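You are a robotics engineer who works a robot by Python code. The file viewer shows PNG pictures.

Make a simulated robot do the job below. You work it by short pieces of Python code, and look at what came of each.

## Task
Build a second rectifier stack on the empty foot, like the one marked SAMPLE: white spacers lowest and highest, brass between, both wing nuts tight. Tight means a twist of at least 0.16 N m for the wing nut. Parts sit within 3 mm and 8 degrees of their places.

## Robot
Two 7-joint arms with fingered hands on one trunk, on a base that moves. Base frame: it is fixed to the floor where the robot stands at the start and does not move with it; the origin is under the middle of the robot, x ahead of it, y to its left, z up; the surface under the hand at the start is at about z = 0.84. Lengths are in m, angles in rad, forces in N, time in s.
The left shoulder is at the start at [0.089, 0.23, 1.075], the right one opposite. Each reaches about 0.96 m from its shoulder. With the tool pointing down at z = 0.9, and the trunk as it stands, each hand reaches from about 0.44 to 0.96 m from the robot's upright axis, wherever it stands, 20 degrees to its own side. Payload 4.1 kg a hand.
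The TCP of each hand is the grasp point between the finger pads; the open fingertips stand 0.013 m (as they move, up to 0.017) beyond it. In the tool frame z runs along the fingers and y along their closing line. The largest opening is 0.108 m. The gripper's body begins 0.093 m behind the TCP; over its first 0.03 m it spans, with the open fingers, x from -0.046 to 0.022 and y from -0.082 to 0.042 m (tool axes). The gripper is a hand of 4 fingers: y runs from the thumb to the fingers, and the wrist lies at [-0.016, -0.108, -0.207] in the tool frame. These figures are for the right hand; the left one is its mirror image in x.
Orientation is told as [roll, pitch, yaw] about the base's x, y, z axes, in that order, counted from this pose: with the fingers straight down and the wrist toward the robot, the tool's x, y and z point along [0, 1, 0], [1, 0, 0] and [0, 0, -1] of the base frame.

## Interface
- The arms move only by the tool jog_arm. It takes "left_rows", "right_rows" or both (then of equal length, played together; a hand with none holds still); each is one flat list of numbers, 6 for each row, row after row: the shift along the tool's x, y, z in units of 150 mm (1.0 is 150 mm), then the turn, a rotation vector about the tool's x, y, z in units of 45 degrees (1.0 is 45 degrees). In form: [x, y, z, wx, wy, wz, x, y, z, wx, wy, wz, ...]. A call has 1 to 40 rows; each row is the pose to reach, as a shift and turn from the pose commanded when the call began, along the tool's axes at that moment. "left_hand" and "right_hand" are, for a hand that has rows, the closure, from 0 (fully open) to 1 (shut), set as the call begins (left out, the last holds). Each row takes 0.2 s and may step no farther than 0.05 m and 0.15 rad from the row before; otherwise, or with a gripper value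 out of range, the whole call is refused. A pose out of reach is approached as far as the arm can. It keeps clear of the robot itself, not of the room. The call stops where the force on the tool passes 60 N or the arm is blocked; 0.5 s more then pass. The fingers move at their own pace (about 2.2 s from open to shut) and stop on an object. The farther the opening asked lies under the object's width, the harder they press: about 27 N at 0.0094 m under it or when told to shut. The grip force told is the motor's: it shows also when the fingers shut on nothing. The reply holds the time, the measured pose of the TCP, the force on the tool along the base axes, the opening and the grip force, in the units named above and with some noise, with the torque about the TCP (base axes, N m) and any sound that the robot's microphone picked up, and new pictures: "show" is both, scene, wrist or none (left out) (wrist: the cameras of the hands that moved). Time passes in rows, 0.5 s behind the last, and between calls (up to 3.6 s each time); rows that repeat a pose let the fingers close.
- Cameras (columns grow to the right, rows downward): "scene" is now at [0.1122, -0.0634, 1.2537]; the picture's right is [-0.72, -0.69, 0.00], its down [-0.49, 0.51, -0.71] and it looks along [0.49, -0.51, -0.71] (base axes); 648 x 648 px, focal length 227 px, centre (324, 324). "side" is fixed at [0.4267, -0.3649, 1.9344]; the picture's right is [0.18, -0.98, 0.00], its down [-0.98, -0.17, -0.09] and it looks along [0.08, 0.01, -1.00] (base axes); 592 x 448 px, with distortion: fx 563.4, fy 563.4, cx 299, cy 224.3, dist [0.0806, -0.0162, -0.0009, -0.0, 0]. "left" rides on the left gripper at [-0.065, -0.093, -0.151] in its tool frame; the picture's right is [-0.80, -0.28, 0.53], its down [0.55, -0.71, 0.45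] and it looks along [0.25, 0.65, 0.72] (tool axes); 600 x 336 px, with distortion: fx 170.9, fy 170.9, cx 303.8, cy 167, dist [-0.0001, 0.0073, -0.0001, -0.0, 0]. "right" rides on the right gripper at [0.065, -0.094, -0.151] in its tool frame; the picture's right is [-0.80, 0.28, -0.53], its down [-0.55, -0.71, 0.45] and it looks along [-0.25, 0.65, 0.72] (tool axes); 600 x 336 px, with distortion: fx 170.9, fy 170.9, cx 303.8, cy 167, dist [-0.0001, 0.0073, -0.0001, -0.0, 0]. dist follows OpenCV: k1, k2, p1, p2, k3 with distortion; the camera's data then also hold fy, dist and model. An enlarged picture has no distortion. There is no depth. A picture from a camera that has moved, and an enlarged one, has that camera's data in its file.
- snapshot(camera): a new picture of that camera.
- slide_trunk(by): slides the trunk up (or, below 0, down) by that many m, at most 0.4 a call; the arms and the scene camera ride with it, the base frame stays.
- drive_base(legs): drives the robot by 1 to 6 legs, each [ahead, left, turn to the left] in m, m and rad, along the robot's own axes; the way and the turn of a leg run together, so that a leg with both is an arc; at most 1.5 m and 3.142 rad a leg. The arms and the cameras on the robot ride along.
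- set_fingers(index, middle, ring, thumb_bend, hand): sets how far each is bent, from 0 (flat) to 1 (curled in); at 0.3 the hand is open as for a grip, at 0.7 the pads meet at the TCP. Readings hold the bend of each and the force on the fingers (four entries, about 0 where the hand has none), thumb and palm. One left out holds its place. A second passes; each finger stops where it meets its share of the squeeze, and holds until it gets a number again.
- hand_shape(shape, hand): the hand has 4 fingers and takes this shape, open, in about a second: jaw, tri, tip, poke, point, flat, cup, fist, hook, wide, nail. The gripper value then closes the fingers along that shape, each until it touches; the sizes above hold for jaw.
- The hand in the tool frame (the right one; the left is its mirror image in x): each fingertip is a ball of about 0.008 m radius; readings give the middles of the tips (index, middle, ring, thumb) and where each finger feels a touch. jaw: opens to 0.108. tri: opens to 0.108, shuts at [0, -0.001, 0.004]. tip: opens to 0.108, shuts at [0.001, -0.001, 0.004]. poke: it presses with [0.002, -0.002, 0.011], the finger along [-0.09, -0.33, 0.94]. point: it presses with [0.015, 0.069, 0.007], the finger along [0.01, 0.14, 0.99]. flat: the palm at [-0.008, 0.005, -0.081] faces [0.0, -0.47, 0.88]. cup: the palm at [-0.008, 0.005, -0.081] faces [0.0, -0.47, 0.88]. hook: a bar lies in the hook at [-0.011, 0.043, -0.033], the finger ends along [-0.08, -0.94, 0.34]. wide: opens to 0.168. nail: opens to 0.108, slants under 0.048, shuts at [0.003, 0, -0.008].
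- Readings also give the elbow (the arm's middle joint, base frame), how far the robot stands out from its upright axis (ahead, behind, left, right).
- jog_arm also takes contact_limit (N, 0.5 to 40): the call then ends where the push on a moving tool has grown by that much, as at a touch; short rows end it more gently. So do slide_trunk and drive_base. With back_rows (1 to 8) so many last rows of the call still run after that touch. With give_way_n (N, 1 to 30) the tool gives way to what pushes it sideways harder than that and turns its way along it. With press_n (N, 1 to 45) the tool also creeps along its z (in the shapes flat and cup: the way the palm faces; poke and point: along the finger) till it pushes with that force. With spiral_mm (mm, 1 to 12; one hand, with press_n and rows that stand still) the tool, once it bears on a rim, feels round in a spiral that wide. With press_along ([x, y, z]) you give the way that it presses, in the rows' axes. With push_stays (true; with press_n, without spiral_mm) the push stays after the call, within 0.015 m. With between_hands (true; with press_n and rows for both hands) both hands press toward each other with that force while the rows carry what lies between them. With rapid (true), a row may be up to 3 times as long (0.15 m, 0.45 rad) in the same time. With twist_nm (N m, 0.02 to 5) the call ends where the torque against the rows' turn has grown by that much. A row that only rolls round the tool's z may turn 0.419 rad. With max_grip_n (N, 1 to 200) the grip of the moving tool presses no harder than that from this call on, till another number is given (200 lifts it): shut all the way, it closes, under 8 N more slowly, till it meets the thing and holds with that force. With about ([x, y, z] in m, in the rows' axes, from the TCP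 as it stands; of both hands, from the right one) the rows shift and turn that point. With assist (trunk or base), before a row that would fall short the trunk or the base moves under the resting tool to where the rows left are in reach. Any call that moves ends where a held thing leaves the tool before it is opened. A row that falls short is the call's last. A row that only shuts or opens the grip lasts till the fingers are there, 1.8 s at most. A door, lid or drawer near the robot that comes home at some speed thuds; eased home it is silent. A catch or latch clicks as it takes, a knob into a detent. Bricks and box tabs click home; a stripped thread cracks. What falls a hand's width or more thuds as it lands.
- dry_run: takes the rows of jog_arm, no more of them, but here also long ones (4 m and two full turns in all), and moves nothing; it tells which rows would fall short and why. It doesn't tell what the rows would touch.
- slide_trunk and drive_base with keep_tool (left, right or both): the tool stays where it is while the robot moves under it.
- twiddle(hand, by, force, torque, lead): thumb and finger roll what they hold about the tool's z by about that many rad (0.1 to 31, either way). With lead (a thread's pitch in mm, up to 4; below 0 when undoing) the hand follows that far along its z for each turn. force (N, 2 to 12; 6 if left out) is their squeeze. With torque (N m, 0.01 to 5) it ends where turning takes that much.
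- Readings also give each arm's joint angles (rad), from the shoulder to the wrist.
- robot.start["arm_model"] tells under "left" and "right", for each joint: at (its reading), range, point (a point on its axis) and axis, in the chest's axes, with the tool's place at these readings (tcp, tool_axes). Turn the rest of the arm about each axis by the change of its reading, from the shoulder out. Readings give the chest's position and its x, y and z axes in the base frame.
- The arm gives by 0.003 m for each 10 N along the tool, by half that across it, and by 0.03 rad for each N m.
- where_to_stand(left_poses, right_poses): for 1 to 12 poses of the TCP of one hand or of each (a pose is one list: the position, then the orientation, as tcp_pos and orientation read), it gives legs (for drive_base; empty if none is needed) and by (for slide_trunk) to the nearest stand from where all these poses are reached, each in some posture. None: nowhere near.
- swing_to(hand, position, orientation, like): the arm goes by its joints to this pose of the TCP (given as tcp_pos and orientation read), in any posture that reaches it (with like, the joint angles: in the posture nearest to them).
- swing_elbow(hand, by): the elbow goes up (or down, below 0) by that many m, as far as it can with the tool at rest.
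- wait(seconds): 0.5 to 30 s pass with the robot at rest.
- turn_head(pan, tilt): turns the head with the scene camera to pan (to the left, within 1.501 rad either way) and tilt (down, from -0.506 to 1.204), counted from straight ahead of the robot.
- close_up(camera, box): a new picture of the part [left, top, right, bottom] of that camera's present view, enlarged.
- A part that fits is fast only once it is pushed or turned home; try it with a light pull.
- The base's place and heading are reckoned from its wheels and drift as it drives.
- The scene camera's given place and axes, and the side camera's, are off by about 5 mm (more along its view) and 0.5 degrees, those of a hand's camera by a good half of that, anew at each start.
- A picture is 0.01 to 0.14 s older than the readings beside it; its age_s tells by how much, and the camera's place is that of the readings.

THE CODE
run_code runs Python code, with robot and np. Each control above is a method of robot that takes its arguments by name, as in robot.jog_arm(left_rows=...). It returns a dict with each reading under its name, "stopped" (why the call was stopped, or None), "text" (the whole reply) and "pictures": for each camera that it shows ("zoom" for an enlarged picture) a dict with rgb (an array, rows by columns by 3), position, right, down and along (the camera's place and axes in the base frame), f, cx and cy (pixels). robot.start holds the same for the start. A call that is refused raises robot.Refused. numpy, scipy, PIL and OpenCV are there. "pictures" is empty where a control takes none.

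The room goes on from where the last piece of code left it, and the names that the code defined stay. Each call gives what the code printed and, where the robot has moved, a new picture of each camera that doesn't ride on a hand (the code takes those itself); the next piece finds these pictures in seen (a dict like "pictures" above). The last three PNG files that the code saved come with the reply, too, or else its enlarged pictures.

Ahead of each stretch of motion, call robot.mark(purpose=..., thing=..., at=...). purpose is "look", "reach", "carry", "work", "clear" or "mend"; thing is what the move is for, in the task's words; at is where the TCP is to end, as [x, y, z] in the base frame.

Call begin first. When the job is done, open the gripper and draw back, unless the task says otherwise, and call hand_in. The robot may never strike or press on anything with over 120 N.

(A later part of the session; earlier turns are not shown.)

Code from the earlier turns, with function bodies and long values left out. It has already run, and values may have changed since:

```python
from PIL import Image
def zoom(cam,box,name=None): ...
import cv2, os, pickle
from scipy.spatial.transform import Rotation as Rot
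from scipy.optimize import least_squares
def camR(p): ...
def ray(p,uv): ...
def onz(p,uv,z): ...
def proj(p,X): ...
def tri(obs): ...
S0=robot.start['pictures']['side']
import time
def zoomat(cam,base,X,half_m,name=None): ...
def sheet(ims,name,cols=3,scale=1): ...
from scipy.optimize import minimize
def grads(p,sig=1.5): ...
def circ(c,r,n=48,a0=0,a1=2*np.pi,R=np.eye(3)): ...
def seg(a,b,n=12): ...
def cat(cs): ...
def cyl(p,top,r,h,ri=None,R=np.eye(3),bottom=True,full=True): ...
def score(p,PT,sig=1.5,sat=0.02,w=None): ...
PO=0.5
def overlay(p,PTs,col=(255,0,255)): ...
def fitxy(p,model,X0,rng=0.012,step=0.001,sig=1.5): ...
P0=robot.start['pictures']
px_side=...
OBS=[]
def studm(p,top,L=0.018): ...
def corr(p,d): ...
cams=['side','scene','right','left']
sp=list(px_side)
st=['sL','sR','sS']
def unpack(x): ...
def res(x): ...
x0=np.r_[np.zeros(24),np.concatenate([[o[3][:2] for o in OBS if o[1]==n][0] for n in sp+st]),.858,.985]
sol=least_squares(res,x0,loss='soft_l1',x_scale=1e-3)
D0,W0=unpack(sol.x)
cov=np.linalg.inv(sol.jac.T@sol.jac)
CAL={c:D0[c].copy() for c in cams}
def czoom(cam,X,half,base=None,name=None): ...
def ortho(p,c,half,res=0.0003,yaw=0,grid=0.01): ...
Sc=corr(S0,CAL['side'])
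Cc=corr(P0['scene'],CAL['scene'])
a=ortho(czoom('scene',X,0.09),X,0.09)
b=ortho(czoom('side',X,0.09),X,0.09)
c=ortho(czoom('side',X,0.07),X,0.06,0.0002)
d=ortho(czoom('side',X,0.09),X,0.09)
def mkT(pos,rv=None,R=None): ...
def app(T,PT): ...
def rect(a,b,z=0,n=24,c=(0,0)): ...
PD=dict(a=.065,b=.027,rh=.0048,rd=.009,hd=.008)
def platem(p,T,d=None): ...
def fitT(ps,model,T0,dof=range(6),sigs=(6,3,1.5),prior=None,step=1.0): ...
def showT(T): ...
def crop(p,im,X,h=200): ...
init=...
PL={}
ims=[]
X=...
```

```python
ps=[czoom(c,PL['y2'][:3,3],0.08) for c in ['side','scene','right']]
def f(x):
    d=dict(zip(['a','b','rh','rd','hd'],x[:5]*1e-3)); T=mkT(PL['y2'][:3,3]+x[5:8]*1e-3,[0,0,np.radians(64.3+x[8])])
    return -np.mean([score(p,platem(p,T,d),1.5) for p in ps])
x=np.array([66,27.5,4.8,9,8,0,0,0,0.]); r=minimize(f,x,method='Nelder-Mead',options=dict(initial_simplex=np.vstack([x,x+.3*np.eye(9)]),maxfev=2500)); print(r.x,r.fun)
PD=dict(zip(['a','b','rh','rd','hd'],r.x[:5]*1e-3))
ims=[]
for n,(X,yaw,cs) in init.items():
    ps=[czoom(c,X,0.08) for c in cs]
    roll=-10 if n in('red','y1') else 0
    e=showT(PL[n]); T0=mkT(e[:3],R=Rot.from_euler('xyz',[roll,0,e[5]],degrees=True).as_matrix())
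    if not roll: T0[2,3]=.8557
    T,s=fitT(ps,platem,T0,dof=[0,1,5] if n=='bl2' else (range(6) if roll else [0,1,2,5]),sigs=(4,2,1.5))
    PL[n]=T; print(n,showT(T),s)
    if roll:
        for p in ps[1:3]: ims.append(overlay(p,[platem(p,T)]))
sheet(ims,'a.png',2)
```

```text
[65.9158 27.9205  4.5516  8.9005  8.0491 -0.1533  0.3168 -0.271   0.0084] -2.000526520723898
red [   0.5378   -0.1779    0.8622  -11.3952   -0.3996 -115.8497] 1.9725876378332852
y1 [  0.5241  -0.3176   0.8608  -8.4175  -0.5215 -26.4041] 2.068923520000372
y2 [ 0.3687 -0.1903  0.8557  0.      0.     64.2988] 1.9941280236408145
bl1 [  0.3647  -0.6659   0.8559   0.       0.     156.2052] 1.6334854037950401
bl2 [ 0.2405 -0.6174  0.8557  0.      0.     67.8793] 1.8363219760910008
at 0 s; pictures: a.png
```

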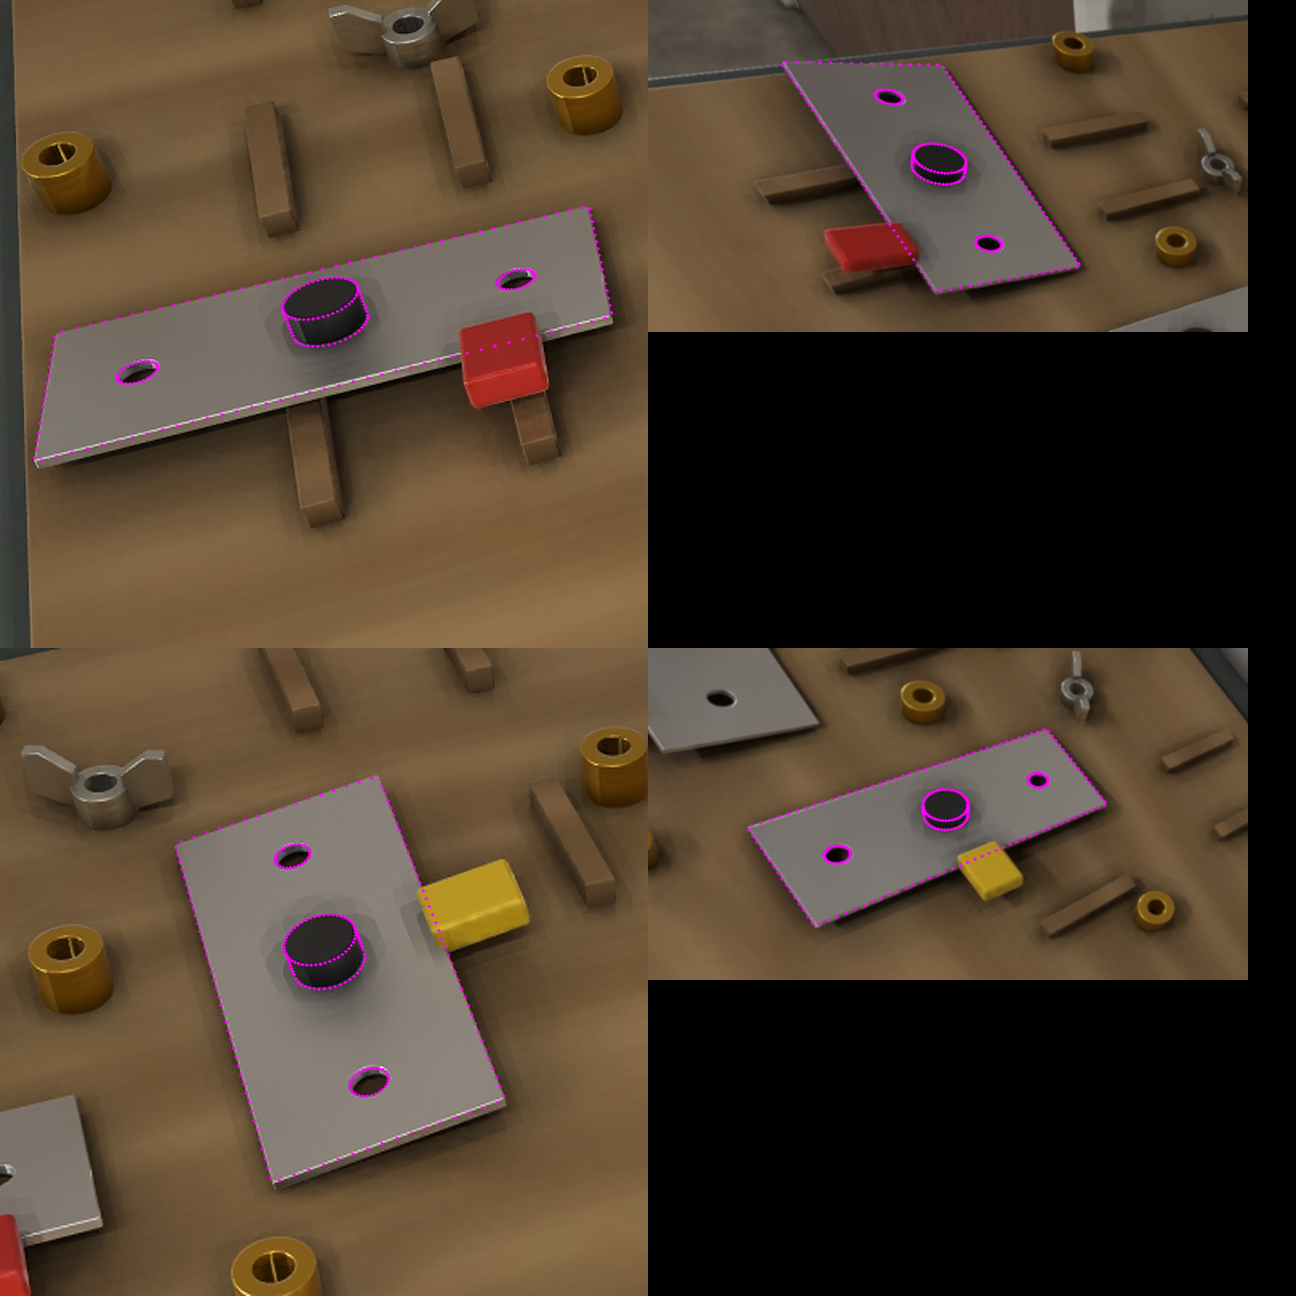

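```python
# sample: near stud sS ; axis direction from side view
pS=czoom('side',W0['sS']-[0,0,.03],0.08); pC=czoom('scene',W0['sS']+[.02,-.03,-.06],0.11); pR=czoom('right',W0['sS']+[.02,-.03,-.06],0.11)
def tabm(T,x,z0=-.0025,z1=.0055):
    return app(T,cat([rect(.009,.011,z1,8,(x,-.036)),rect(.009,.011,z0,8,(x,-.036))]))
best=[]
for yaw in np.arange(-52,-40,1.):
  for z in np.arange(.945,.965,.001):
    ex=np.array([np.cos(np.radians(yaw)),np.sin(np.radians(yaw)),0]); c=W0['sS']+.045*ex; c[2]=z
    T=mkT(c,[0,0,np.radians(yaw)]); m=app(T,rect(PD['a'],PD['b'],0,40))
    best.append((np.mean([score(p,m,3) for p in (pC,pR,pS)]),yaw,z))
print(sorted(best)[-3:])
_,yaw,z=max(best); ex=np.array([np.cos(np.radians(yaw)),np.sin(np.radians(yaw)),0]); c=W0['sS']+.045*ex; c[2]=z
Ts,s=fitT([pC,pR,pS],lambda p,T:app(T,rect(PD['a'],PD['b'],0,40)),mkT(c,[0,0,np.radians(yaw)]),[0,1,2,5],(3,1.5)); print(showT(Ts),s)
ms=[]
for k,x in enumerate([-.04,0,.04,0,-.04]):
    T=Ts.copy(); T[2,3]-=k*.0165; ms+=[app(T,seg([-.066,-.028,0],[-.066,.028,0])),app(T,rect(.009,.011,.0055,8,(x,-.036)))]
sheet([overlay(pC,ms),overlay(pR,ms)],'a.png',2)
```

```text
[(np.float64(1.2115298668907144), np.float64(-44.0), np.float64(0.953)), (np.float64(1.2331376315764564), np.float64(-44.0), np.float64(0.951)), (np.float64(1.240455191551365), np.float64(-44.0), np.float64(0.952))]
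[  0.453   -0.4981   0.9528   0.       0.     -44.2265] 1.2409272778634883
at 0 s; pictures: a.png
```

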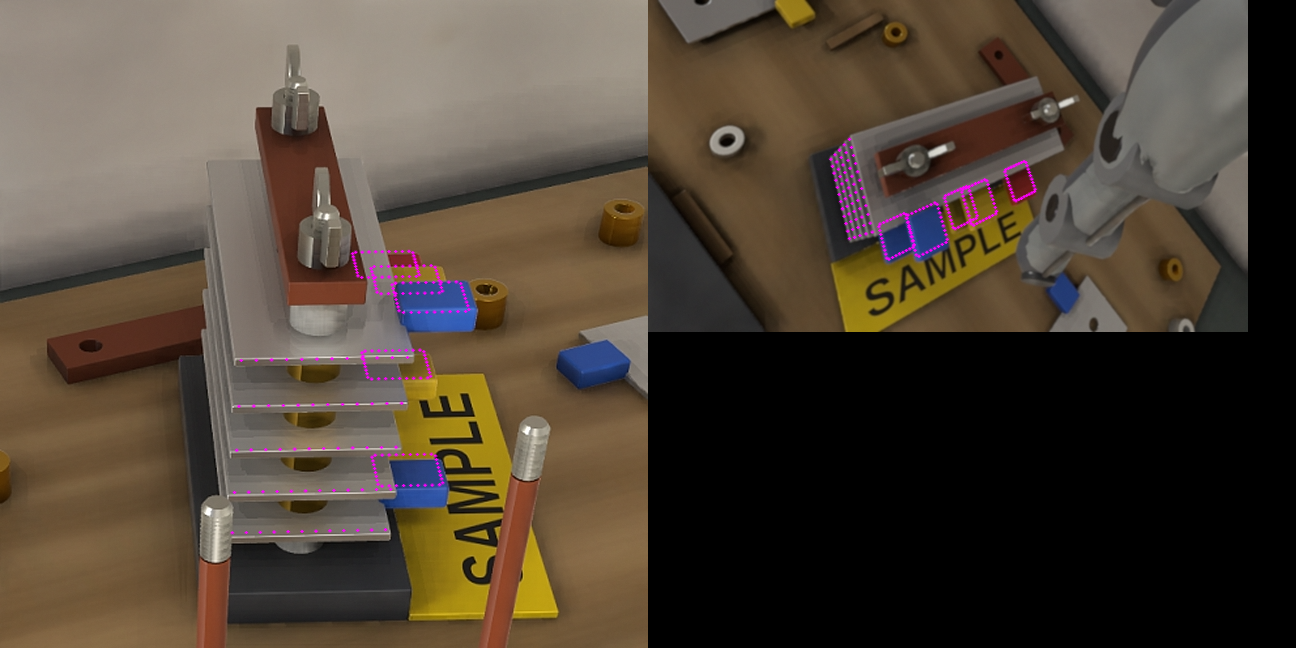

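```python
AM=robot.start['arm_model']
RB=np.array([[0,1,0],[1,0,0],[0,0,-1.]]).T
def Rori(o): return Rot.from_euler('xyz',o).as_matrix()@RB
def oriR(R): return Rot.from_matrix(R@RB.T).as_euler('xyz')
def rodr(a,t):
    K=np.array([[0,-a[2],a[1]],[a[2],0,-a[0]],[-a[1],a[0],0]]); return np.eye(3)+np.sin(t)*K+(1-np.cos(t))*K@K
class Arm:
    def __init__(s,h):
        m=AM[h]; s.q0=np.array(m['at']); s.rng=np.array(m['range']); s.P=np.array(m['point']); s.A=np.array(m['axis']); s.A/=np.linalg.norm(s.A,axis=1)[:,None]
        s.t=np.array(m['tcp']); u,_,v=np.linalg.svd(np.array(m['tool_axes']).T); s.R=u@v
    def fk(s,q):
        R=np.eye(3);t=np.zeros(3);Ps=[];As=[]
        for i in range(7):
            Ps.append(R@s.P[i]+t);As.append(R@s.A[i]); Ri=rodr(s.A[i],q[i]-s.q0[i])
            t=t+R@(s.P[i]-Ri@s.P[i]); R=R@Ri
        return R@s.t+t,R@s.R,np.array(Ps),np.array(As)
    def ik(s,p,R,q,it=60,mid=0.05,m=0.03):
        q=np.array(q,float); c=s.rng.mean(1); hw=(s.rng[:,1]-s.rng[:,0])/2
        for k in range(it):
            t,Rq,Ps,As=s.fk(q); e=np.r_[p-t,0.3*cv2.Rodrigues(R@Rq.T)[0].ravel()]
            J=np.vstack([np.cross(As,t-Ps).T,0.3*As.T]); Ji=J.T@np.linalg.inv(J@J.T+1e-4*np.eye(6))
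            u=(q-c)/hw; dq=Ji@e+((np.eye(7)-Ji@J)@(-mid*u**5*6) if k<it-8 else 0); n=np.abs(dq).max()
            q=np.clip(q+dq*min(1,.3/max(n,1e-9)),s.rng[:,0]+m,s.rng[:,1]-m)
            if n<1e-4: break
        return q,np.linalg.norm(e)
    def margin(s,q): return np.minimum(q-s.rng[:,0],s.rng[:,1]-q).min()
ARM={h:Arm(h) for h in('left','right')}
st0=robot.start
CH=np.array(st0['chest position']); CR=np.array(st0['chest axes']).T
for h in ARM:
    t,R,Ps,As=ARM[h].fk(st0[h+'_joint angles']); print(h,CR@t+CH,st0[h+'_tcp_pos'],oriR(CR@R),(CR@Ps.T).T+CH)
r=robot.dry_run(right_rows=[0,0,1,0,0,0]); print(r['text']); print(r.keys())
```

```text
left [ 0.6685 -0.0348  1.1619] [0.6752, -0.037, 1.1597] [-0.0016 -0.0021  0.0015] [[ 0.0687  0.1655  1.0433]
 [ 0.0873  0.2293  1.0747]
 [ 0.1806  0.249   1.1388]
 [ 0.4041  0.2637  1.2894]
 [ 0.4808  0.199   1.335 ]
 [ 0.5598 -0.0184  1.3685]
 [ 0.593  -0.0184  1.3247]]
right [ 0.4391 -0.4821  1.114 ] [0.4445, -0.4838, 1.1126] [-0.0018 -0.0031  0.0011] [[ 0.0687 -0.1658  1.0433]
 [ 0.0707 -0.2394  1.0434]
 [ 0.0731 -0.3539  1.0521]
 [ 0.1003 -0.6189  1.0953]
 [ 0.1722 -0.5808  1.1697]
 [ 0.3303 -0.498   1.3207]
 [ 0.3635 -0.4981  1.2768]]
every row is in reach
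right fingertips at the last pose, as now bent (base frame): [[0.504, -0.474, 0.958], [0.505, -0.493, 0.958], [0.505, -0.511, 0.962], [0.382, -0.49, 0.96]]
dict_keys(['stopped', 'text', 'every row is in reach', 'right fingertips at the last pose, as now bent (base frame)', 'pictures'])
at 0 s; pictures: scene, side
```

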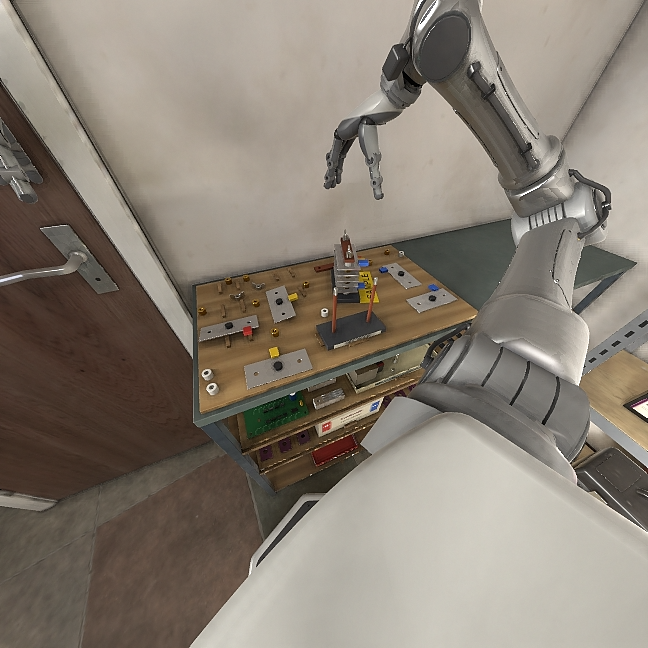

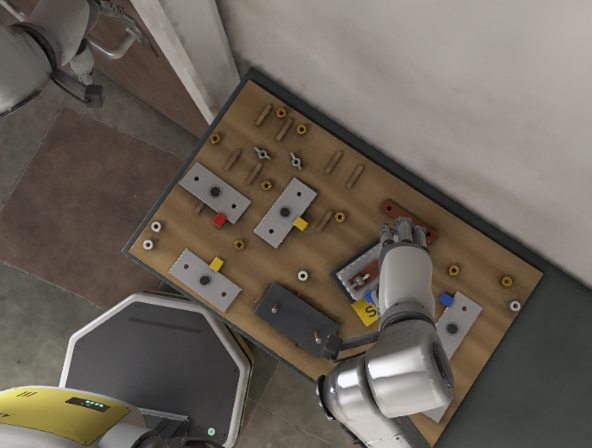

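```python
def toChest(X,R,base=(0,0,0),dz=0):
    Rz=Rot.from_euler('z',base[2]).as_matrix(); return Rz.T@(np.array(X)-[base[0]+.006,base[1],1.043+dz]),Rz.T@R
def yawrange(h,X,base=(0,0,0),dz=0,y0=None):
    A=ARM[h]; 
    if y0 is None: y0=np.arctan2(X[1]-base[1],X[0]-base[0])+(0.4 if h=='right' else -0.4)
    p,R=toChest(X,Rori([0,0,y0]),base,dz); q0,e=A.ik(p,R,[0.093,1.646,0.724,2.145,1.7,-1.682,0.646] if h=='right' else [0.093,1.646,-0.724,2.145,-1.7,1.682,-0.646],it=80)
    if e>2e-3: return None
    out=[]
    for s in(-1,1):
        q=q0;y=y0
        for k in range(24):
            p,R=toChest(X,Rori([0,0,y+s*np.radians(10)]),base,dz); q2,e=A.ik(p,R,q,it=25)
            if e>2e-3: break
            q=q2;y+=s*np.radians(10)
        out.append(int(round(np.degrees(y))))
    return out
t=time.time()
for h in ARM:
  for dz in (0,.15):
    for X in [(0.3285,-.376,1.02),(0.3285,-.376,.9),(.369,-.19,.865),(.24,-.617,.865),(.365,-.666,.865),(.416,-.073,.865),(.713,-.275,.865),(.47,-.75,.865)]:
        print(h,dz,X,yawrange(h,X,dz=dz))
print(time.time()-t)
```

```text
left 0 (0.3285, -0.376, 1.02) [-172, -72]
left 0 (0.3285, -0.376, 0.9) None
left 0 (0.369, -0.19, 0.865) [-90, 190]
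left 0 (0.24, -0.617, 0.865) None
left 0 (0.365, -0.666, 0.865) None
left 0 (0.416, -0.073, 0.865) [-83, 207]
left 0 (0.713, -0.275, 0.865) None
left 0 (0.47, -0.75, 0.865) None
left 0.15 (0.3285, -0.376, 1.02) None
left 0.15 (0.3285, -0.376, 0.9) None
left 0.15 (0.369, -0.19, 0.865) [-190, 190]
left 0.15 (0.24, -0.617, 0.865) None
left 0.15 (0.365, -0.666, 0.865) None
left 0.15 (0.416, -0.073, 0.865) [-203, 207]
left 0.15 (0.713, -0.275, 0.865) None
left 0.15 (0.47, -0.75, 0.865) None
right 0 (0.3285, -0.376, 1.02) None
right 0 (0.3285, -0.376, 0.9) None
right 0 (0.369, -0.19, 0.865) None
right 0 (0.24, -0.617, 0.865) None
right 0 (0.365, -0.666, 0.865) [-178, 172]
right 0 (0.416, -0.073, 0.865) None
right 0 (0.713, -0.275, 0.865) None
right 0 (0.47, -0.75, 0.865) [-185, 75]
right 0.15 (0.3285, -0.376, 1.02) None
right 0.15 (0.3285, -0.376, 0.9) None
right 0.15 (0.369, -0.19, 0.865) None
right 0.15 (0.24, -0.617, 0.865) [-136, 194]
right 0.15 (0.365, -0.666, 0.865) [-138, 172]
right 0.15 (0.416, -0.073, 0.865) None
right 0.15 (0.713, -0.275, 0.865) [-138, 132]
right 0.15 (0.47, -0.75, 0.865) [-185, 65]
3.141212224960327
at 0 s; pictures: none, as the robot has not moved
```

```python
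def _ik(s,p,R,q,it=60,mid=0.02,m=0.03):
    q=np.array(q,float); lo=s.rng[:,0]+m; hi=s.rng[:,1]-m; c=s.rng.mean(1); hw=(s.rng[:,1]-s.rng[:,0])/2
    for k in range(it):
        t,Rq,Ps,As=s.fk(q); e=np.r_[p-t,0.3*Rot.from_matrix(R@Rq.T).as_rotvec()]
        if k>=it-10 and np.linalg.norm(e)<1e-5: break
        J=np.vstack([np.cross(As,t-Ps).T,0.3*As.T]); u=(q-c)/hw; g=(-mid*u**5*6) if k<it-10 else np.zeros(7)
        free=np.ones(7,bool)
        for _ in range(3):
            Jf=J*free; lam=1e-6+0.05*min(e@e,.1); Ji=Jf.T@np.linalg.inv(Jf@Jf.T+lam*np.eye(6))
            dq=Ji@e+(np.eye(7)-Ji@Jf)@(g*free); bad=((q<=lo+1e-9)&(dq<0))|((q>=hi-1e-9)&(dq>0))
            if not bad.any(): break
            free&=~bad
        n=np.abs(dq).max(); q=np.clip(q+dq*min(1,.25/max(n,1e-9)),lo,hi)
    t,Rq,Ps,As=s.fk(q); e=np.r_[p-t,0.3*Rot.from_matrix(R@Rq.T).as_rotvec()]
    return q,np.linalg.norm(e)
Arm.ik=_ik
A=ARM['right']
for X in [(0.3285,-.376,1.02),(0.3285,-.376,.9),(.369,-.19,.865)]:
  for y in (-60,-23,20):
    p,R=toChest(X,Rori([0,0,np.radians(y)])); q,e=A.ik(p,R,A.q0,it=80); print(X,y,q,round(e,4),A.fk(q)[2][3]+CH)
    print('   ',robot.where_to_stand(right_poses=[list(X)+[0,0,float(np.radians(y))]])['text'])
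```

```text
(0.3285, -0.376, 1.02) -60 [-0.8721  2.0023  1.5345  2.4833  1.885  -1.9771  2.1212] 0.0653 [ 0.1145 -0.5802  1.2125]
    legs: []
by: 0.0
(0.3285, -0.376, 1.02) -23 [-1.0156  1.7581  1.6819  2.4833  1.7922 -1.6277  1.2963] 0.0723 [ 0.0377 -0.6039  1.1649]
    legs: []
by: 0.0
(0.3285, -0.376, 1.02) 20 [-1.1219  1.5483  1.7054  2.4833  2.0095 -1.2383  0.3983] 0.0314 [-0.0358 -0.6026  1.1321]
    legs: []
by: 0.0
(0.3285, -0.376, 0.9) -60 [-1.1219  2.0902  1.2443  2.4833  1.5422 -1.6949  2.1802] 0.1087 [ 0.1542 -0.5745  1.2033]
    legs: []
by: -0.1
(0.3285, -0.376, 0.9) -23 [-1.1219  1.7555  1.2149  2.4833  1.4338 -1.267   1.2661] 0.1162 [ 0.0402 -0.6069  1.1544]
    legs: []
by: -0.1
(0.3285, -0.376, 0.9) 20 [-1.1219  1.5275  1.2225  2.4833  1.7748 -0.9645  0.2412] 0.0696 [-0.0375 -0.6054  1.1146]
    legs: []
by: 0.0
(0.369, -0.19, 0.865) -60 [-1.1219  2.5356  1.3661  2.4833  1.7112 -1.5894  2.6103] 0.1005 [ 0.2858 -0.4733  1.243 ]
    legs: []
by: 0.0
(0.369, -0.19, 0.865) -23 [-1.1219  2.5356  1.2555  2.4833  1.4055 -1.3216  2.0462] 0.1142 [ 0.2867 -0.4749  1.2399]
    legs: [[0.0, -0.075, 0.0]]
by: 0.0
(0.369, -0.19, 0.865) 20 [-1.1219  2.3761  0.9969  2.4833  1.1055 -0.7115  1.3083] 0.1074 [ 0.2437 -0.521   1.2239]
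    legs: []
by: -0.1
at 0 s; pictures: scene, side
```

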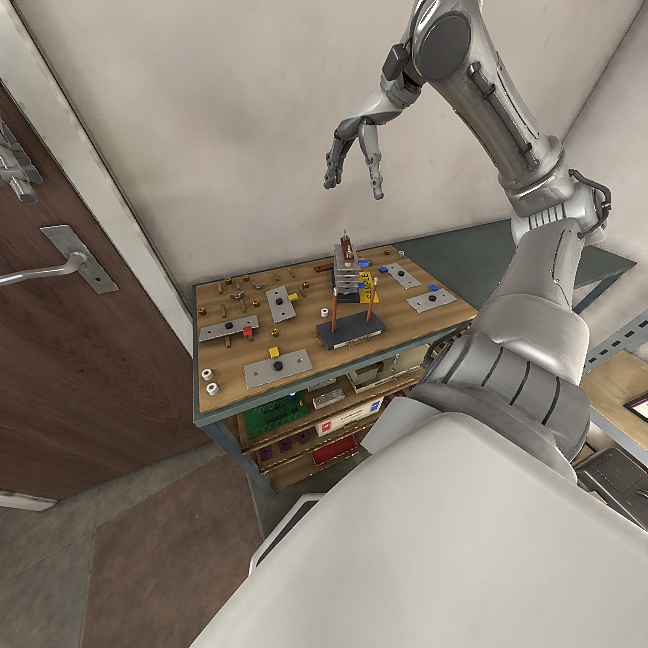

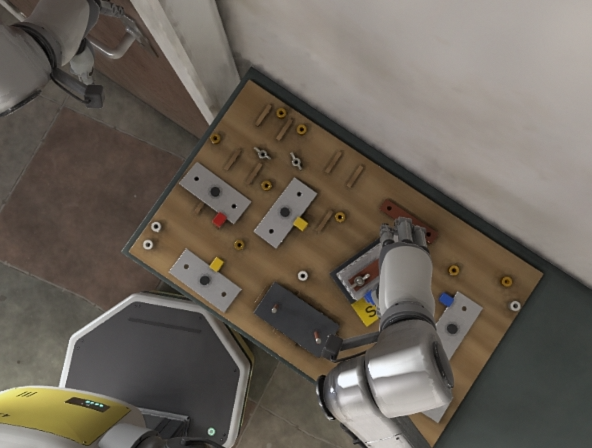

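```python
FOOT=(W0['sL']+W0['sR'])/2; PSI=np.arctan2(*(W0['sR']-W0['sL'])[[1,0]])+np.pi/2; print(FOOT,np.degrees(PSI))
def track(A,q,a,b,base,dz,n=None):
    # a,b: (x,y,z,yaw deg)
    a=np.array(a,float);b=np.array(b,float); n=n or int(max(2,np.linalg.norm(b[:3]-a[:3])/.08,abs(b[3]-a[3])/15)); mg=9;E=0
    for k in range(1,n+1):
        c=a+(b-a)*k/n; p,R=toChest(c[:3],Rori([0,0,np.radians(c[3])]),base,dz); q,e=A.ik(p,R,q,it=18); mg=min(mg,A.margin(q)); E=max(E,e)
        if e>.003: return q,-e*10
    return q,mg
def evalstand(base,dz,verbose=False):
    A=ARM['right']; f=[FOOT[0],FOOT[1],1.03,-23.6]
    p,R=toChest(f[:3],Rori([0,0,PSI]),base,dz); q,e=A.ik(p,R,A.q0,it=60)
    if e>.002: return {'foot':-e*10}
    o={'foot':A.margin(q)}
    tg=dict(low=[FOOT[0],FOOT[1],.92,-23.6],y2=[.369,-.19,.865,154],bl2=[.24,-.617,.865,158],bl1=[.365,-.666,.865,-113.8],y1=[.524,-.318,.865,63.6],red=[.538,-.178,.865,-26],w2=[.416,-.073,.865,30],b1=[.713,-.275,.865,0],w4=[.43,-.77,.865,-24],b8=[.47,-.75,.865,-24],bar=[.55,-.556,.86,-24])
    for n,t in tg.items():
        q1,m1=track(A,q,f,[t[0],t[1],max(t[2],1.0),t[3]],base,dz)
        if m1>0: q2,m2=track(A,q1,[t[0],t[1],max(t[2],1.0),t[3]],t,base,dz); m1=min(m1,m2)
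        o[n]=m1
        if verbose: print(n,round(m1,2),q2 if m1>0 else q1)
    return o
t=time.time()
for base,dz in [((0,0,0),.2),((0,0,0),.3),((0,0,0),.38),((-.1,0,0),.1),((-.1,0,0),.2),((-.1,0,0),.3),((-.2,0,0),0),((-.2,0,0),.1),((-.2,0,0),.2),((-.15,0,-.4),0),((-.15,0,-.4),.15),((-.15,0,-.4),.3),((-.2,0.05,-.4),0),((-.2,0.05,-.4),.15)]:
    print(base,dz,{k:round(float(v),2) for k,v in evalstand(base,dz).items()})
print(time.time()-t)
```

```text
[ 0.3285 -0.3758  0.9908] -23.627921209563777
(0, 0, 0) 0.2 {'foot': -1.18}
(0, 0, 0) 0.3 {'foot': -0.39}
(0, 0, 0) 0.38 {'foot': -0.13}
(-0.1, 0, 0) 0.1 {'foot': -0.41}
(-0.1, 0, 0) 0.2 {'foot': -0.4}
(-0.1, 0, 0) 0.3 {'foot': 0.03, 'low': 0.05, 'y2': -0.04, 'bl2': -0.04, 'bl1': 0.09, 'y1': 0.1, 'red': 0.14, 'w2': 0.05, 'b1': 0.16, 'w4': 0.12, 'b8': 0.13, 'bar': 0.17}
(-0.2, 0, 0) 0 {'foot': 0.23, 'low': 0.14, 'y2': -0.32, 'bl2': 0.03, 'bl1': -0.04, 'y1': -0.51, 'red': -0.27, 'w2': -0.56, 'b1': -0.1, 'w4': -0.18, 'b8': -0.17, 'bar': -0.11}
(-0.2, 0, 0) 0.1 {'foot': 0.14, 'low': 0.14, 'y2': -0.16, 'bl2': 0.03, 'bl1': -0.16, 'y1': -0.12, 'red': -0.44, 'w2': -0.03, 'b1': -0.26, 'w4': -0.3, 'b8': -0.33, 'bar': -0.29}
(-0.2, 0, 0) 0.2 {'foot': 0.07, 'low': 0.08, 'y2': 0.09, 'bl2': 0.05, 'bl1': 0.15, 'y1': 0.2, 'red': 0.25, 'w2': 0.1, 'b1': -0.23, 'w4': 0.24, 'b8': 0.25, 'bar': 0.37}
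(-0.15, 0, -0.4) 0 {'foot': -0.04}
(-0.15, 0, -0.4) 0.15 {'foot': -0.34}
(-0.15, 0, -0.4) 0.3 {'foot': 0.3, 'low': 0.32, 'y2': 0.3, 'bl2': 0.15, 'bl1': 0.23, 'y1': 0.42, 'red': 0.48, 'w2': 0.35, 'b1': -0.59, 'w4': -0.31, 'b8': -0.17, 'bar': 0.5}
(-0.2, 0.05, -0.4) 0 {'foot': -0.21}
(-0.2, 0.05, -0.4) 0.15 {'foot': -0.5}
1.855607509613037
at 0 s; pictures: none, as the robot has not moved
```

```python
rs=np.random.RandomState(0)
def allsol(A,p,R,n=14):
    out=[]
    for k in range(n):
        q=A.rng[:,0]+rs.rand(7)*(A.rng[:,1]-A.rng[:,0]); q[0]=rs.uniform(-.5,1.5); q[3]=1.8
        q,e=A.ik(p,R,q,it=50)
        if e<1e-3: out.append((A.margin(q),q))
    return sorted(out,key=lambda a:-a[0])
A=ARM['right']
t=time.time()
for base,dz in [((0,0,0),.3),((-.1,0,-.4),.15),((-.2,0,-.4),.15)]:
  for X,y in [((.3285,-.376,1.03),-23.6),((.3285,-.376,1.03),20),((.3285,-.376,1.03),66),((.3285,-.376,.92),-23.6),((.369,-.19,.865),154),((.713,-.275,.865),0)]:
    p,R=toChest(X,Rori([0,0,np.radians(y)]),base,dz); S=allsol(A,p,R,30); seen_=[]
    for m,q in S:
        key=(q[4]>0,q[5]>0,q[2]>0)
        if key in seen_: continue
        seen_.append(key); print(base,dz,X,y,round(m,2),np.round(q,2),'elb',np.round(A.fk(q)[2][3],2))
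print(time.time()-t)
```

```text
(0, 0, 0) 0.3 (0.3285, -0.376, 1.03) 20 0.18 [-0.92  1.6   0.43  2.34 -2.04  0.54 -2.75] elb [-0.   -0.61  0.05]
(0, 0, 0) 0.3 (0.3285, -0.376, 1.03) 20 0.11 [ 1.58  0.23  2.27  2.39 -0.99 -1.9  -2.7 ] elb [ 0.47 -0.23  0.  ]
(0, 0, 0) 0.3 (0.3285, -0.376, 1.03) 20 0.08 [-0.25  2.06 -0.82  2.43 -0.68 -0.36  2.16] elb [ 0.09 -0.59  0.16]
(0, 0, 0) 0.3 (0.3285, -0.376, 1.03) 20 0.07 [ 1.2   2.01 -1.85  2.45 -2.42  0.37 -2.27] elb [ 0.06 -0.6   0.13]
(0, 0, 0) 0.3 (0.3285, -0.376, 1.03) 66 0.4 [-0.71  1.68  0.07  2.11 -0.98  0.61  1.84] elb [ 0.03 -0.62  0.05]
(0, 0, 0) 0.3 (0.3285, -0.376, 1.03) 66 0.28 [ 0.89  1.96 -1.79  2.23 -0.58  0.36  1.4 ] elb [ 0.08 -0.6   0.12]
(0, 0, 0) 0.3 (0.3285, -0.376, 1.03) 66 0.15 [-0.78  2.41 -0.04  2.17 -2.58 -0.38 -2.42] elb [ 0.21 -0.51  0.22]
(0, 0, 0) 0.3 (0.3285, -0.376, 1.03) 66 0.04 [-0.25  2.05 -0.39  2.47  2.16 -0.25 -0.99] elb [ 0.1  -0.58  0.16]
(0, 0, 0) 0.3 (0.3285, -0.376, 1.03) 66 0.03 [-0.53  1.22  0.32  2.48  1.61 -1.12 -0.62] elb [-0.03 -0.59 -0.1 ]
(0, 0, 0) 0.3 (0.3285, -0.376, 0.92) -23.6 0.09 [ 2.88  2.41  2.21  2.36 -0.29 -1.16  1.87] elb [ 0.03 -0.59 -0.07]
(0, 0, 0) 0.3 (0.3285, -0.376, 0.92) -23.6 0.04 [-0.34  1.25 -0.24  2.45 -2.83  1.27 -1.79] elb [ 0.01 -0.6  -0.12]
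(0, 0, 0) 0.3 (0.3285, -0.376, 0.92) -23.6 0.03 [ 0.42  1.54 -1.71  2.48 -0.3  -1.26  2.21] elb [ 0.14 -0.61 -0.03]
(0, 0, 0) 0.3 (0.369, -0.19, 0.865) 154 0.78 [ 1.06  0.94 -1.78  1.7  -1.15  1.02  1.11] elb [ 0.37 -0.48 -0.08]
(0, 0, 0) 0.3 (0.369, -0.19, 0.865) 154 0.43 [ 1.16  0.96 -1.79  2.08  1.83 -0.92 -1.61] elb [ 0.38 -0.47 -0.05]
(0, 0, 0) 0.3 (0.713, -0.275, 0.865) 0 1.03 [ 0.6   0.72 -0.89  1.49  0.42 -0.96  0.93] elb [ 0.3  -0.45 -0.23]
(0, 0, 0) 0.3 (0.713, -0.275, 0.865) 0 0.63 [ 1.16  0.88 -1.63  1.24 -2.23  0.56 -2.05] elb [ 0.39 -0.45 -0.06]
(0, 0, 0) 0.3 (0.713, -0.275, 0.865) 0 0.03 [ 1.29 -0.37  2.14  1.49  2.73  0.9   1.64] elb [ 0.39 -0.06 -0.15]
(-0.1, 0, -0.4) 0.15 (0.3285, -0.376, 1.03) -23.6 0.36 [ 1.7   1.25 -1.54  2.16 -1.98  1.19 -1.73] elb [ 0.33 -0.5   0.14]
(-0.1, 0, -0.4) 0.15 (0.3285, -0.376, 1.03) -23.6 0.03 [ 0.98  1.06 -0.87  2.48  0.87 -1.72  1.46] elb [ 0.34 -0.51 -0.05]
(-0.1, 0, -0.4) 0.15 (0.3285, -0.376, 1.03) 20 0.14 [ 0.7   0.94 -0.4   2.37  1.17 -1.54  0.48] elb [ 0.31 -0.51 -0.14]
(-0.1, 0, -0.4) 0.15 (0.3285, -0.376, 1.03) 20 0.09 [ 1.36  1.37 -1.27  2.01 -1.57  0.84 -2.91] elb [ 0.3  -0.55  0.08]
(-0.1, 0, -0.4) 0.15 (0.3285, -0.376, 1.03) 20 0.06 [ 2.22 -0.34  2.33  2.01 -1.19 -1.58 -1.93] elb [0.35 0.03 0.14]
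(-0.1, 0, -0.4) 0.15 (0.3285, -0.376, 1.03) 20 0.03 [-0.89  2.53  0.7   2.27  1.15 -0.27  0.95] elb [ 0.26 -0.47  0.23]
(-0.1, 0, -0.4) 0.15 (0.3285, -0.376, 1.03) 20 0.03 [ 2.25 -0.37  2.51  2.38  2.05  1.61  0.85] elb [0.34 0.04 0.14]
(-0.1, 0, -0.4) 0.15 (0.3285, -0.376, 1.03) 20 0.03 [-0.96  2.54  0.73  1.92 -0.9   0.31  2.93] elb [ 0.27 -0.47  0.22]
(-0.1, 0, -0.4) 0.15 (0.3285, -0.376, 1.03) 66 0.76 [ 1.38  1.29 -1.42  1.76 -0.9   0.97  2.11] elb [ 0.32 -0.53  0.07]
(-0.1, 0, -0.4) 0.15 (0.3285, -0.376, 1.03) 66 0.43 [ 1.66  1.32 -1.58  2.09  2.21 -0.81 -0.71] elb [ 0.31 -0.52  0.14]
(-0.1, 0, -0.4) 0.15 (0.3285, -0.376, 1.03) 66 0.18 [ 2.14 -0.21  2.37  1.7  -1.47 -1.83 -2.49] elb [ 0.39 -0.02  0.14]
(-0.1, 0, -0.4) 0.15 (0.3285, -0.376, 1.03) 66 0.12 [ 2.2  -0.19  2.45  2.11  1.55  1.78  0.26] elb [ 0.38 -0.02  0.16]
(-0.1, 0, -0.4) 0.15 (0.3285, -0.376, 0.92) -23.6 0.36 [ 1.68  1.1  -1.83  2.15 -2.26  1.05 -1.44] elb [ 0.37 -0.47  0.12]
(-0.1, 0, -0.4) 0.15 (0.3285, -0.376, 0.92) -23.6 0.1 [ 0.84  1.04 -1.1   2.41  0.55 -1.55  1.49] elb [ 0.32 -0.52 -0.1 ]
(-0.1, 0, -0.4) 0.15 (0.3285, -0.376, 0.92) -23.6 0.04 [ 0.39 -0.18 -0.1   2.23 -0.28 -1.97  0.06] elb [ 0.23 -0.16 -0.34]
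(-0.1, 0, -0.4) 0.15 (0.369, -0.19, 0.865) 154 0.58 [ 1.51  0.47 -1.55  1.56  2.21 -1.42 -1.85] elb [ 0.47 -0.27  0.01]
(-0.1, 0, -0.4) 0.15 (0.369, -0.19, 0.865) 154 0.58 [ 1.52  0.44 -1.82  1.23 -0.8   1.42  0.89] elb [ 0.47 -0.26  0.01]
(-0.1, 0, -0.4) 0.15 (0.713, -0.275, 0.865) 0 0.52 [ 1.5   0.12 -1.72  0.61  1.52 -0.64  0.55] elb [ 0.46 -0.14 -0.04]
(-0.1, 0, -0.4) 0.15 (0.713, -0.275, 0.865) 0 0.16 [ 1.41 -0.24  1.53  0.51  2.23  0.85  2.59] elb [ 0.43 -0.09 -0.08]
(-0.2, 0, -0.4) 0.15 (0.3285, -0.376, 1.03) -23.6 0.68 [ 1.7   1.06 -1.55  1.83 -1.93  1.13 -1.86] elb [ 0.38 -0.45  0.13]
(-0.2, 0, -0.4) 0.15 (0.3285, -0.376, 1.03) -23.6 0.34 [ 1.27  1.   -1.17  2.18  0.9  -1.49  1.46] elb [ 0.39 -0.47  0.01]
(-0.2, 0, -0.4) 0.15 (0.3285, -0.376, 1.03) -23.6 0.03 [ 0.88 -0.36  0.23  1.9  -0.5  -1.98 -0.12] elb [ 0.34 -0.07 -0.22]
(-0.2, 0, -0.4) 0.15 (0.3285, -0.376, 1.03) 20 0.45 [ 0.86  0.76 -0.49  2.06  1.09 -1.54  0.36] elb [ 0.37 -0.44 -0.14]
(-0.2, 0, -0.4) 0.15 (0.3285, -0.376, 1.03) 20 0.14 [ 2.1   1.03 -2.43  1.78 -0.59  0.23  2.68] elb [ 0.35 -0.42  0.23]
(-0.2, 0, -0.4) 0.15 (0.3285, -0.376, 1.03) 20 0.03 [ 2.14 -0.37  2.27  1.7  -1.13 -1.49 -1.66] elb [0.36 0.03 0.12]
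(-0.2, 0, -0.4) 0.15 (0.3285, -0.376, 1.03) 20 0.03 [ 2.19 -0.37  2.49  2.07  2.07  1.48  1.09] elb [0.35 0.03 0.12]
(-0.2, 0, -0.4) 0.15 (0.3285, -0.376, 1.03) 66 0.97 [ 1.48  1.05 -1.51  1.41 -0.81  1.03  2.  ] elb [ 0.39 -0.47  0.07]
(-0.2, 0, -0.4) 0.15 (0.3285, -0.376, 1.03) 66 0.75 [ 1.32  1.04 -1.07  1.76  1.98 -1.13 -0.62] elb [ 0.38 -0.48  0.03]
(-0.2, 0, -0.4) 0.15 (0.3285, -0.376, 1.03) 66 0.16 [ 2.02 -0.22  2.23  1.35 -1.3  -1.85 -2.19] elb [ 0.4  -0.03  0.11]
(-0.2, 0, -0.4) 0.15 (0.3285, -0.376, 1.03) 66 0.15 [ 2.09 -0.2   2.41  1.77  1.67  1.78  0.54] elb [ 0.4  -0.02  0.13]
(-0.2, 0, -0.4) 0.15 (0.3285, -0.376, 1.03) 66 0.03 [ 2.21  0.71 -2.54  1.48 -2.82 -0.82 -1.7 ] elb [ 0.39 -0.3   0.26]
(-0.2, 0, -0.4) 0.15 (0.3285, -0.376, 0.92) -23.6 0.68 [ 1.45  0.98 -1.49  1.82 -2.18  1.12 -1.77] elb [ 0.4  -0.45  0.05]
(-0.2, 0, -0.4) 0.15 (0.3285, -0.376, 0.92) -23.6 0.41 [ 0.95  0.86 -1.08  2.1   0.6  -1.5   1.37] elb [ 0.37 -0.46 -0.11]
(-0.2, 0, -0.4) 0.15 (0.3285, -0.376, 0.92) -23.6 0.18 [ 0.55 -0.14 -0.1   1.92 -0.22 -1.83  0.19] elb [ 0.29 -0.16 -0.31]
(-0.2, 0, -0.4) 0.15 (0.3285, -0.376, 0.92) -23.6 0.03 [ 0.59 -0.37  0.46  2.04  2.78  1.76  2.72] elb [ 0.27 -0.09 -0.29]
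(-0.2, 0, -0.4) 0.15 (0.369, -0.19, 0.865) 154 0.3 [ 1.48  0.21 -1.42  0.97  2.12 -1.7  -2.06] elb [ 0.47 -0.18 -0.03]
(-0.2, 0, -0.4) 0.15 (0.369, -0.19, 0.865) 154 0.29 [ 1.49  0.16 -1.78  0.57 -0.8   1.72  0.65] elb [ 0.46 -0.16 -0.04]
12.504685640335083
at 0 s; pictures: none, as the robot has not moved
```

```python
QA=np.array([0.9,0.9,-0.6,2.0,1.2,-1.4,0.4])
def sweep(h,X,base,dz,q0=QA,yrel0=30):
    A=ARM[h]; sg=1 if h=='right' else -1; y0=np.degrees(PSI)+sg*yrel0
    p,R=toChest(X,Rori([0,0,np.radians(y0)]),base,dz); q1,e=A.ik(p,R,q0,it=70)
    out={}
    if e>.002: return None
    for s,lim in((-1,-120),(1,210)):
        q=q1
        for yr in range(yrel0,lim+s,s*10):
            p,R=toChest(X,Rori([0,0,PSI+sg*np.radians(yr)]),base,dz); q,e=A.ik(p,R,q,it=30)
            if e>.002: break
            out[yr]=A.margin(q)
    return ' '.join('%5.2f'%out[k] if k in out else '  -  ' for k in range(-120,211,30))
PTS=dict(footH=(.3285,-.376,1.03),footL=(.3285,-.376,.92),y2=(.369,-.19,.865),w2=(.416,-.073,.865),b1=(.713,-.275,.865),y1=(.524,-.318,.865),bl1=(.365,-.666,.865),bl2=(.24,-.617,.865),b8=(.47,-.75,.865))
print(' '*12,' '.join('%5d'%k for k in range(-120,211,30)))
for base,dz in [((-.12,-.03,-.42),0),((-.12,-.03,-.42),.15),((-.15,-.06,-.42),0),((-.15,-.06,-.42),-.1)]:
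    print(base,dz)
    for h,ns in(('left',['footH','footL','y2','w2','b1']),('right',['footH','footL','y1','bl1','bl2','b8'])):
        for n in ns: print('%-5s %-6s'%(h,n),sweep(h,PTS[n],base,dz))
```

```text
-120   -90   -60   -30     0    30    60    90   120   150   180   210
(-0.12, -0.03, -0.42) 0
left  footH    -    0.12  0.33  0.47  0.58  0.55  0.61  0.79  0.53  0.23  0.03   -  
left  footL    -    0.12  0.34  0.50  0.53  0.48  0.52  0.69  0.67  0.36  0.10  0.03
left  y2      0.03  0.03  0.06  0.13  0.05  0.05  0.14  0.30  0.52  0.45  0.29  0.21
left  w2     None
left  b1       -     -     -    0.56  0.76  0.87  0.47   -     -     -     -     -  
right footH   0.03  0.23  0.37  0.21  0.15  0.20  0.35  0.56  0.38  0.16  0.03  0.03
right footL   0.03  0.06  0.27  0.12  0.07  0.12  0.24  0.45  0.51  0.30  0.16  0.11
right y1       -    0.28  0.39  0.46  0.60  0.75  0.88  0.75  0.40   -     -     -  
right bl1     0.26  0.30  0.39  0.59  0.67  0.81  0.69  0.38  0.07   -     -     -  
right bl2     0.03  0.24  0.23  0.19  0.24  0.37  0.58  0.50  0.28  0.15  0.10  0.10
right b8       -    0.39  0.49  0.71  0.87  0.79   -     -     -     -     -     -  
(-0.12, -0.03, -0.42) 0.15
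left  footH    -    0.09  0.29  0.48  0.52  0.48  0.52  0.68  0.72  0.40  0.15  0.03
left  footL    -    0.03  0.16  0.37  0.42  0.55  0.57  0.71  0.77  0.49  0.24  0.09
left  y2       -     -    0.03  0.14  0.21  0.20  0.26  0.38  0.58  0.58  0.41  0.33
left  w2       -     -    0.11  0.10  0.09  0.12  0.20  0.35  0.54  0.52  0.40  0.35
left  b1       -     -     -    0.64  0.77  0.80   -     -     -     -     -     -  
right footH   0.03  0.03  0.23  0.11  0.07  0.11  0.23  0.44  0.56  0.34  0.21  0.15
right footL    -     -    0.15  0.18  0.15  0.18  0.27  0.45  0.66  0.44  0.31  0.26
right y1       -    0.26  0.25  0.34  0.59  0.87  0.97  0.88  0.51   -     -     -  
right bl1     0.22  0.24  0.35  0.62  0.78  0.90  0.83  0.49   -     -     -     -  
right bl2      -    0.18  0.23  0.34  0.36  0.45  0.64  0.65  0.41  0.28  0.24  0.15
right b8       -     -    0.60  0.83  1.02  0.68   -     -     -     -     -     -  
(-0.15, -0.06, -0.42) 0
left  footH    -    0.18  0.36  0.47  0.55  0.51  0.58  0.78  0.50  0.21  0.03   -  
left  footL    -    0.14  0.34  0.49  0.47  0.44  0.50  0.67  0.64  0.34  0.10  0.03
left  y2      0.03  0.03  0.10  0.11  0.04  0.06  0.16  0.34  0.56  0.42  0.27  0.19
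left  w2       -     -     -     -     -    0.03  0.17  0.37  0.53  0.34  0.24  0.19
left  b1       -     -     -    0.60  0.79  0.88   -     -     -     -     -     -  
right footH   0.03  0.25  0.40  0.30  0.22  0.26  0.40  0.62  0.40  0.16  0.03  0.03
right footL   0.03  0.09  0.30  0.21  0.15  0.18  0.30  0.51  0.53  0.30  0.15  0.08
right y1       -    0.18  0.37  0.46  0.61  0.79  0.97  0.74  0.36   -     -     -  
right bl1     0.25  0.31  0.38  0.56  0.68  0.82  0.73  0.41  0.08   -     -     -  
right bl2     0.03  0.26  0.26  0.20  0.24  0.35  0.55  0.54  0.31  0.16  0.10  0.10
right b8       -     -    0.48  0.69  0.86  0.81   -     -     -     -     -     -  
(-0.15, -0.06, -0.42) -0.1
left  footH    -    0.03  0.22  0.39  0.54  0.66  0.74  0.64  0.36  0.04   -     -  
left  footL   0.03  0.20  0.37  0.48  0.54  0.50  0.57  0.76  0.51  0.22  0.03   -  
left  y2      0.03  0.10  0.28  0.14  0.06  0.08  0.20  0.40  0.54  0.31  0.15  0.08
left  w2       -     -     -     -     -    0.06  0.22  0.43  0.41  0.23  0.12  0.07
left  b1       -     -     -    0.56  0.73  0.77   -     -     -     -     -     -  
right footH   0.06  0.19  0.29  0.40  0.39  0.42  0.57  0.53  0.26  0.03   -     -  
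right footL   0.03  0.23  0.41  0.29  0.21  0.25  0.38  0.60  0.41  0.18  0.03  0.03
right y1       -    0.06  0.35  0.48  0.63  0.76  0.88  0.63  0.21   -     -     -  
right bl1     0.16  0.28  0.38  0.55  0.70  0.77  0.62  0.31   -     -     -     -  
right bl2     0.08  0.25  0.28  0.22  0.26  0.39  0.60  0.43  0.20  0.06  0.03  0.03
right b8       -     -    0.46  0.64  0.78  0.69   -     -     -     -     -     -
at 0 s; pictures: none, as the robot has not moved
```

```python
p=zoom('scene',[480,180,648,560],'a.png')
for uv in [(580,380),(625,350),(648,320),(585,365),(648,460),(590,415),(636,263),(510,217)]:
    print(uv,[np.round(onz(Cc,uv,z)[:2],2) for z in (1.0,.84,.7,.5,.3)])
p=zoom('side',[0,260,330,448],'b.png')
for uv in [(135,293),(215,308),(253,368),(75,335),(58,385),(240,445)]: print(uv,onz(Sc,uv,.25))
```

```text
(580, 380) [array([-0.01, -0.39]), array([-0.09, -0.6 ]), array([-0.16, -0.79]), array([-0.26, -1.05]), array([-0.36, -1.31])]
(625, 350) [array([-0.05, -0.5 ]), array([-0.15, -0.77]), array([-0.25, -1.01]), array([-0.38, -1.36]), array([-0.51, -1.7 ])]
(648, 320) [array([-0.07, -0.6 ]), array([-0.19, -0.95]), array([-0.3 , -1.25]), array([-0.45, -1.68]), array([-0.6 , -2.11])]
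(585, 365) [array([-0.01, -0.43]), array([-0.09, -0.66]), array([-0.16, -0.86]), array([-0.27, -1.15]), array([-0.37, -1.44])]
(648, 460) [array([-0.07, -0.33]), array([-0.19, -0.5 ]), array([-0.29, -0.64]), array([-0.44, -0.85]), array([-0.58, -1.06])]
(590, 415) [array([-0.02, -0.35]), array([-0.11, -0.52]), array([-0.19, -0.68]), array([-0.3 , -0.91]), array([-0.41, -1.13])]
(636, 263) [array([-0.06, -0.83]), array([-0.17, -1.32]), array([-0.27, -1.74]), array([-0.41, -2.35]), array([-0.55, -2.96])]
(510, 217) [array([ 0.2 , -0.93]), array([ 0.26, -1.48]), array([ 0.31, -1.96]), array([ 0.37, -2.65]), array([ 0.44, -3.34])]
(135, 293) [0.2652 0.1033 0.25  ]
(215, 308) [ 0.2638 -0.1373  0.25  ]
(253, 368) [ 0.1131 -0.281   0.25  ]
(75, 335) [0.1157 0.2483 0.25  ]
(58, 385) [-0.0311  0.2639  0.25  ]
(240, 445) [-0.1058 -0.2854  0.25  ]
at 0 s; pictures: a.png, b.png
```

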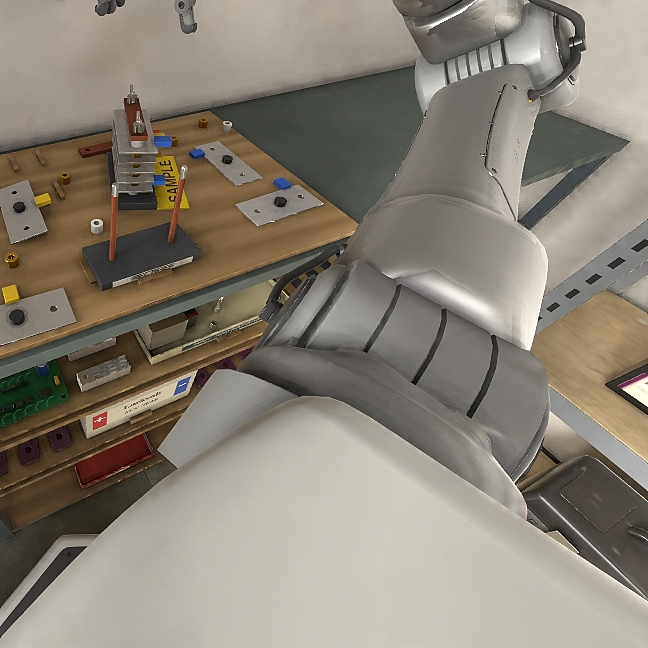

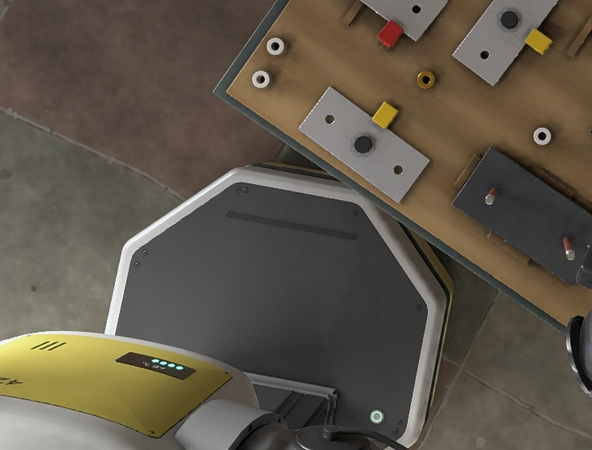

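```python
robot.mark(purpose='look',thing='room to the right and behind, before driving',at=list(st0['right_tcp_pos']))
r=robot.turn_head(pan=-1.5,tilt=0.45); C1=r['pictures']['scene']; print({k:v for k,v in C1.items() if k!='rgb'})
```

```text
{'position': array([ 0.0611, -0.0975,  1.2836]), 'right': array([-0.9974, -0.0714,  0.0032]), 'down': array([-0.0342,  0.4373, -0.8987]), 'along': array([ 0.0627, -0.8965, -0.4386]), 'f': 227.0, 'cx': 324.0, 'cy': 324.0, 'age_s': 0.101}
at 1 s; pictures: scene, side
```

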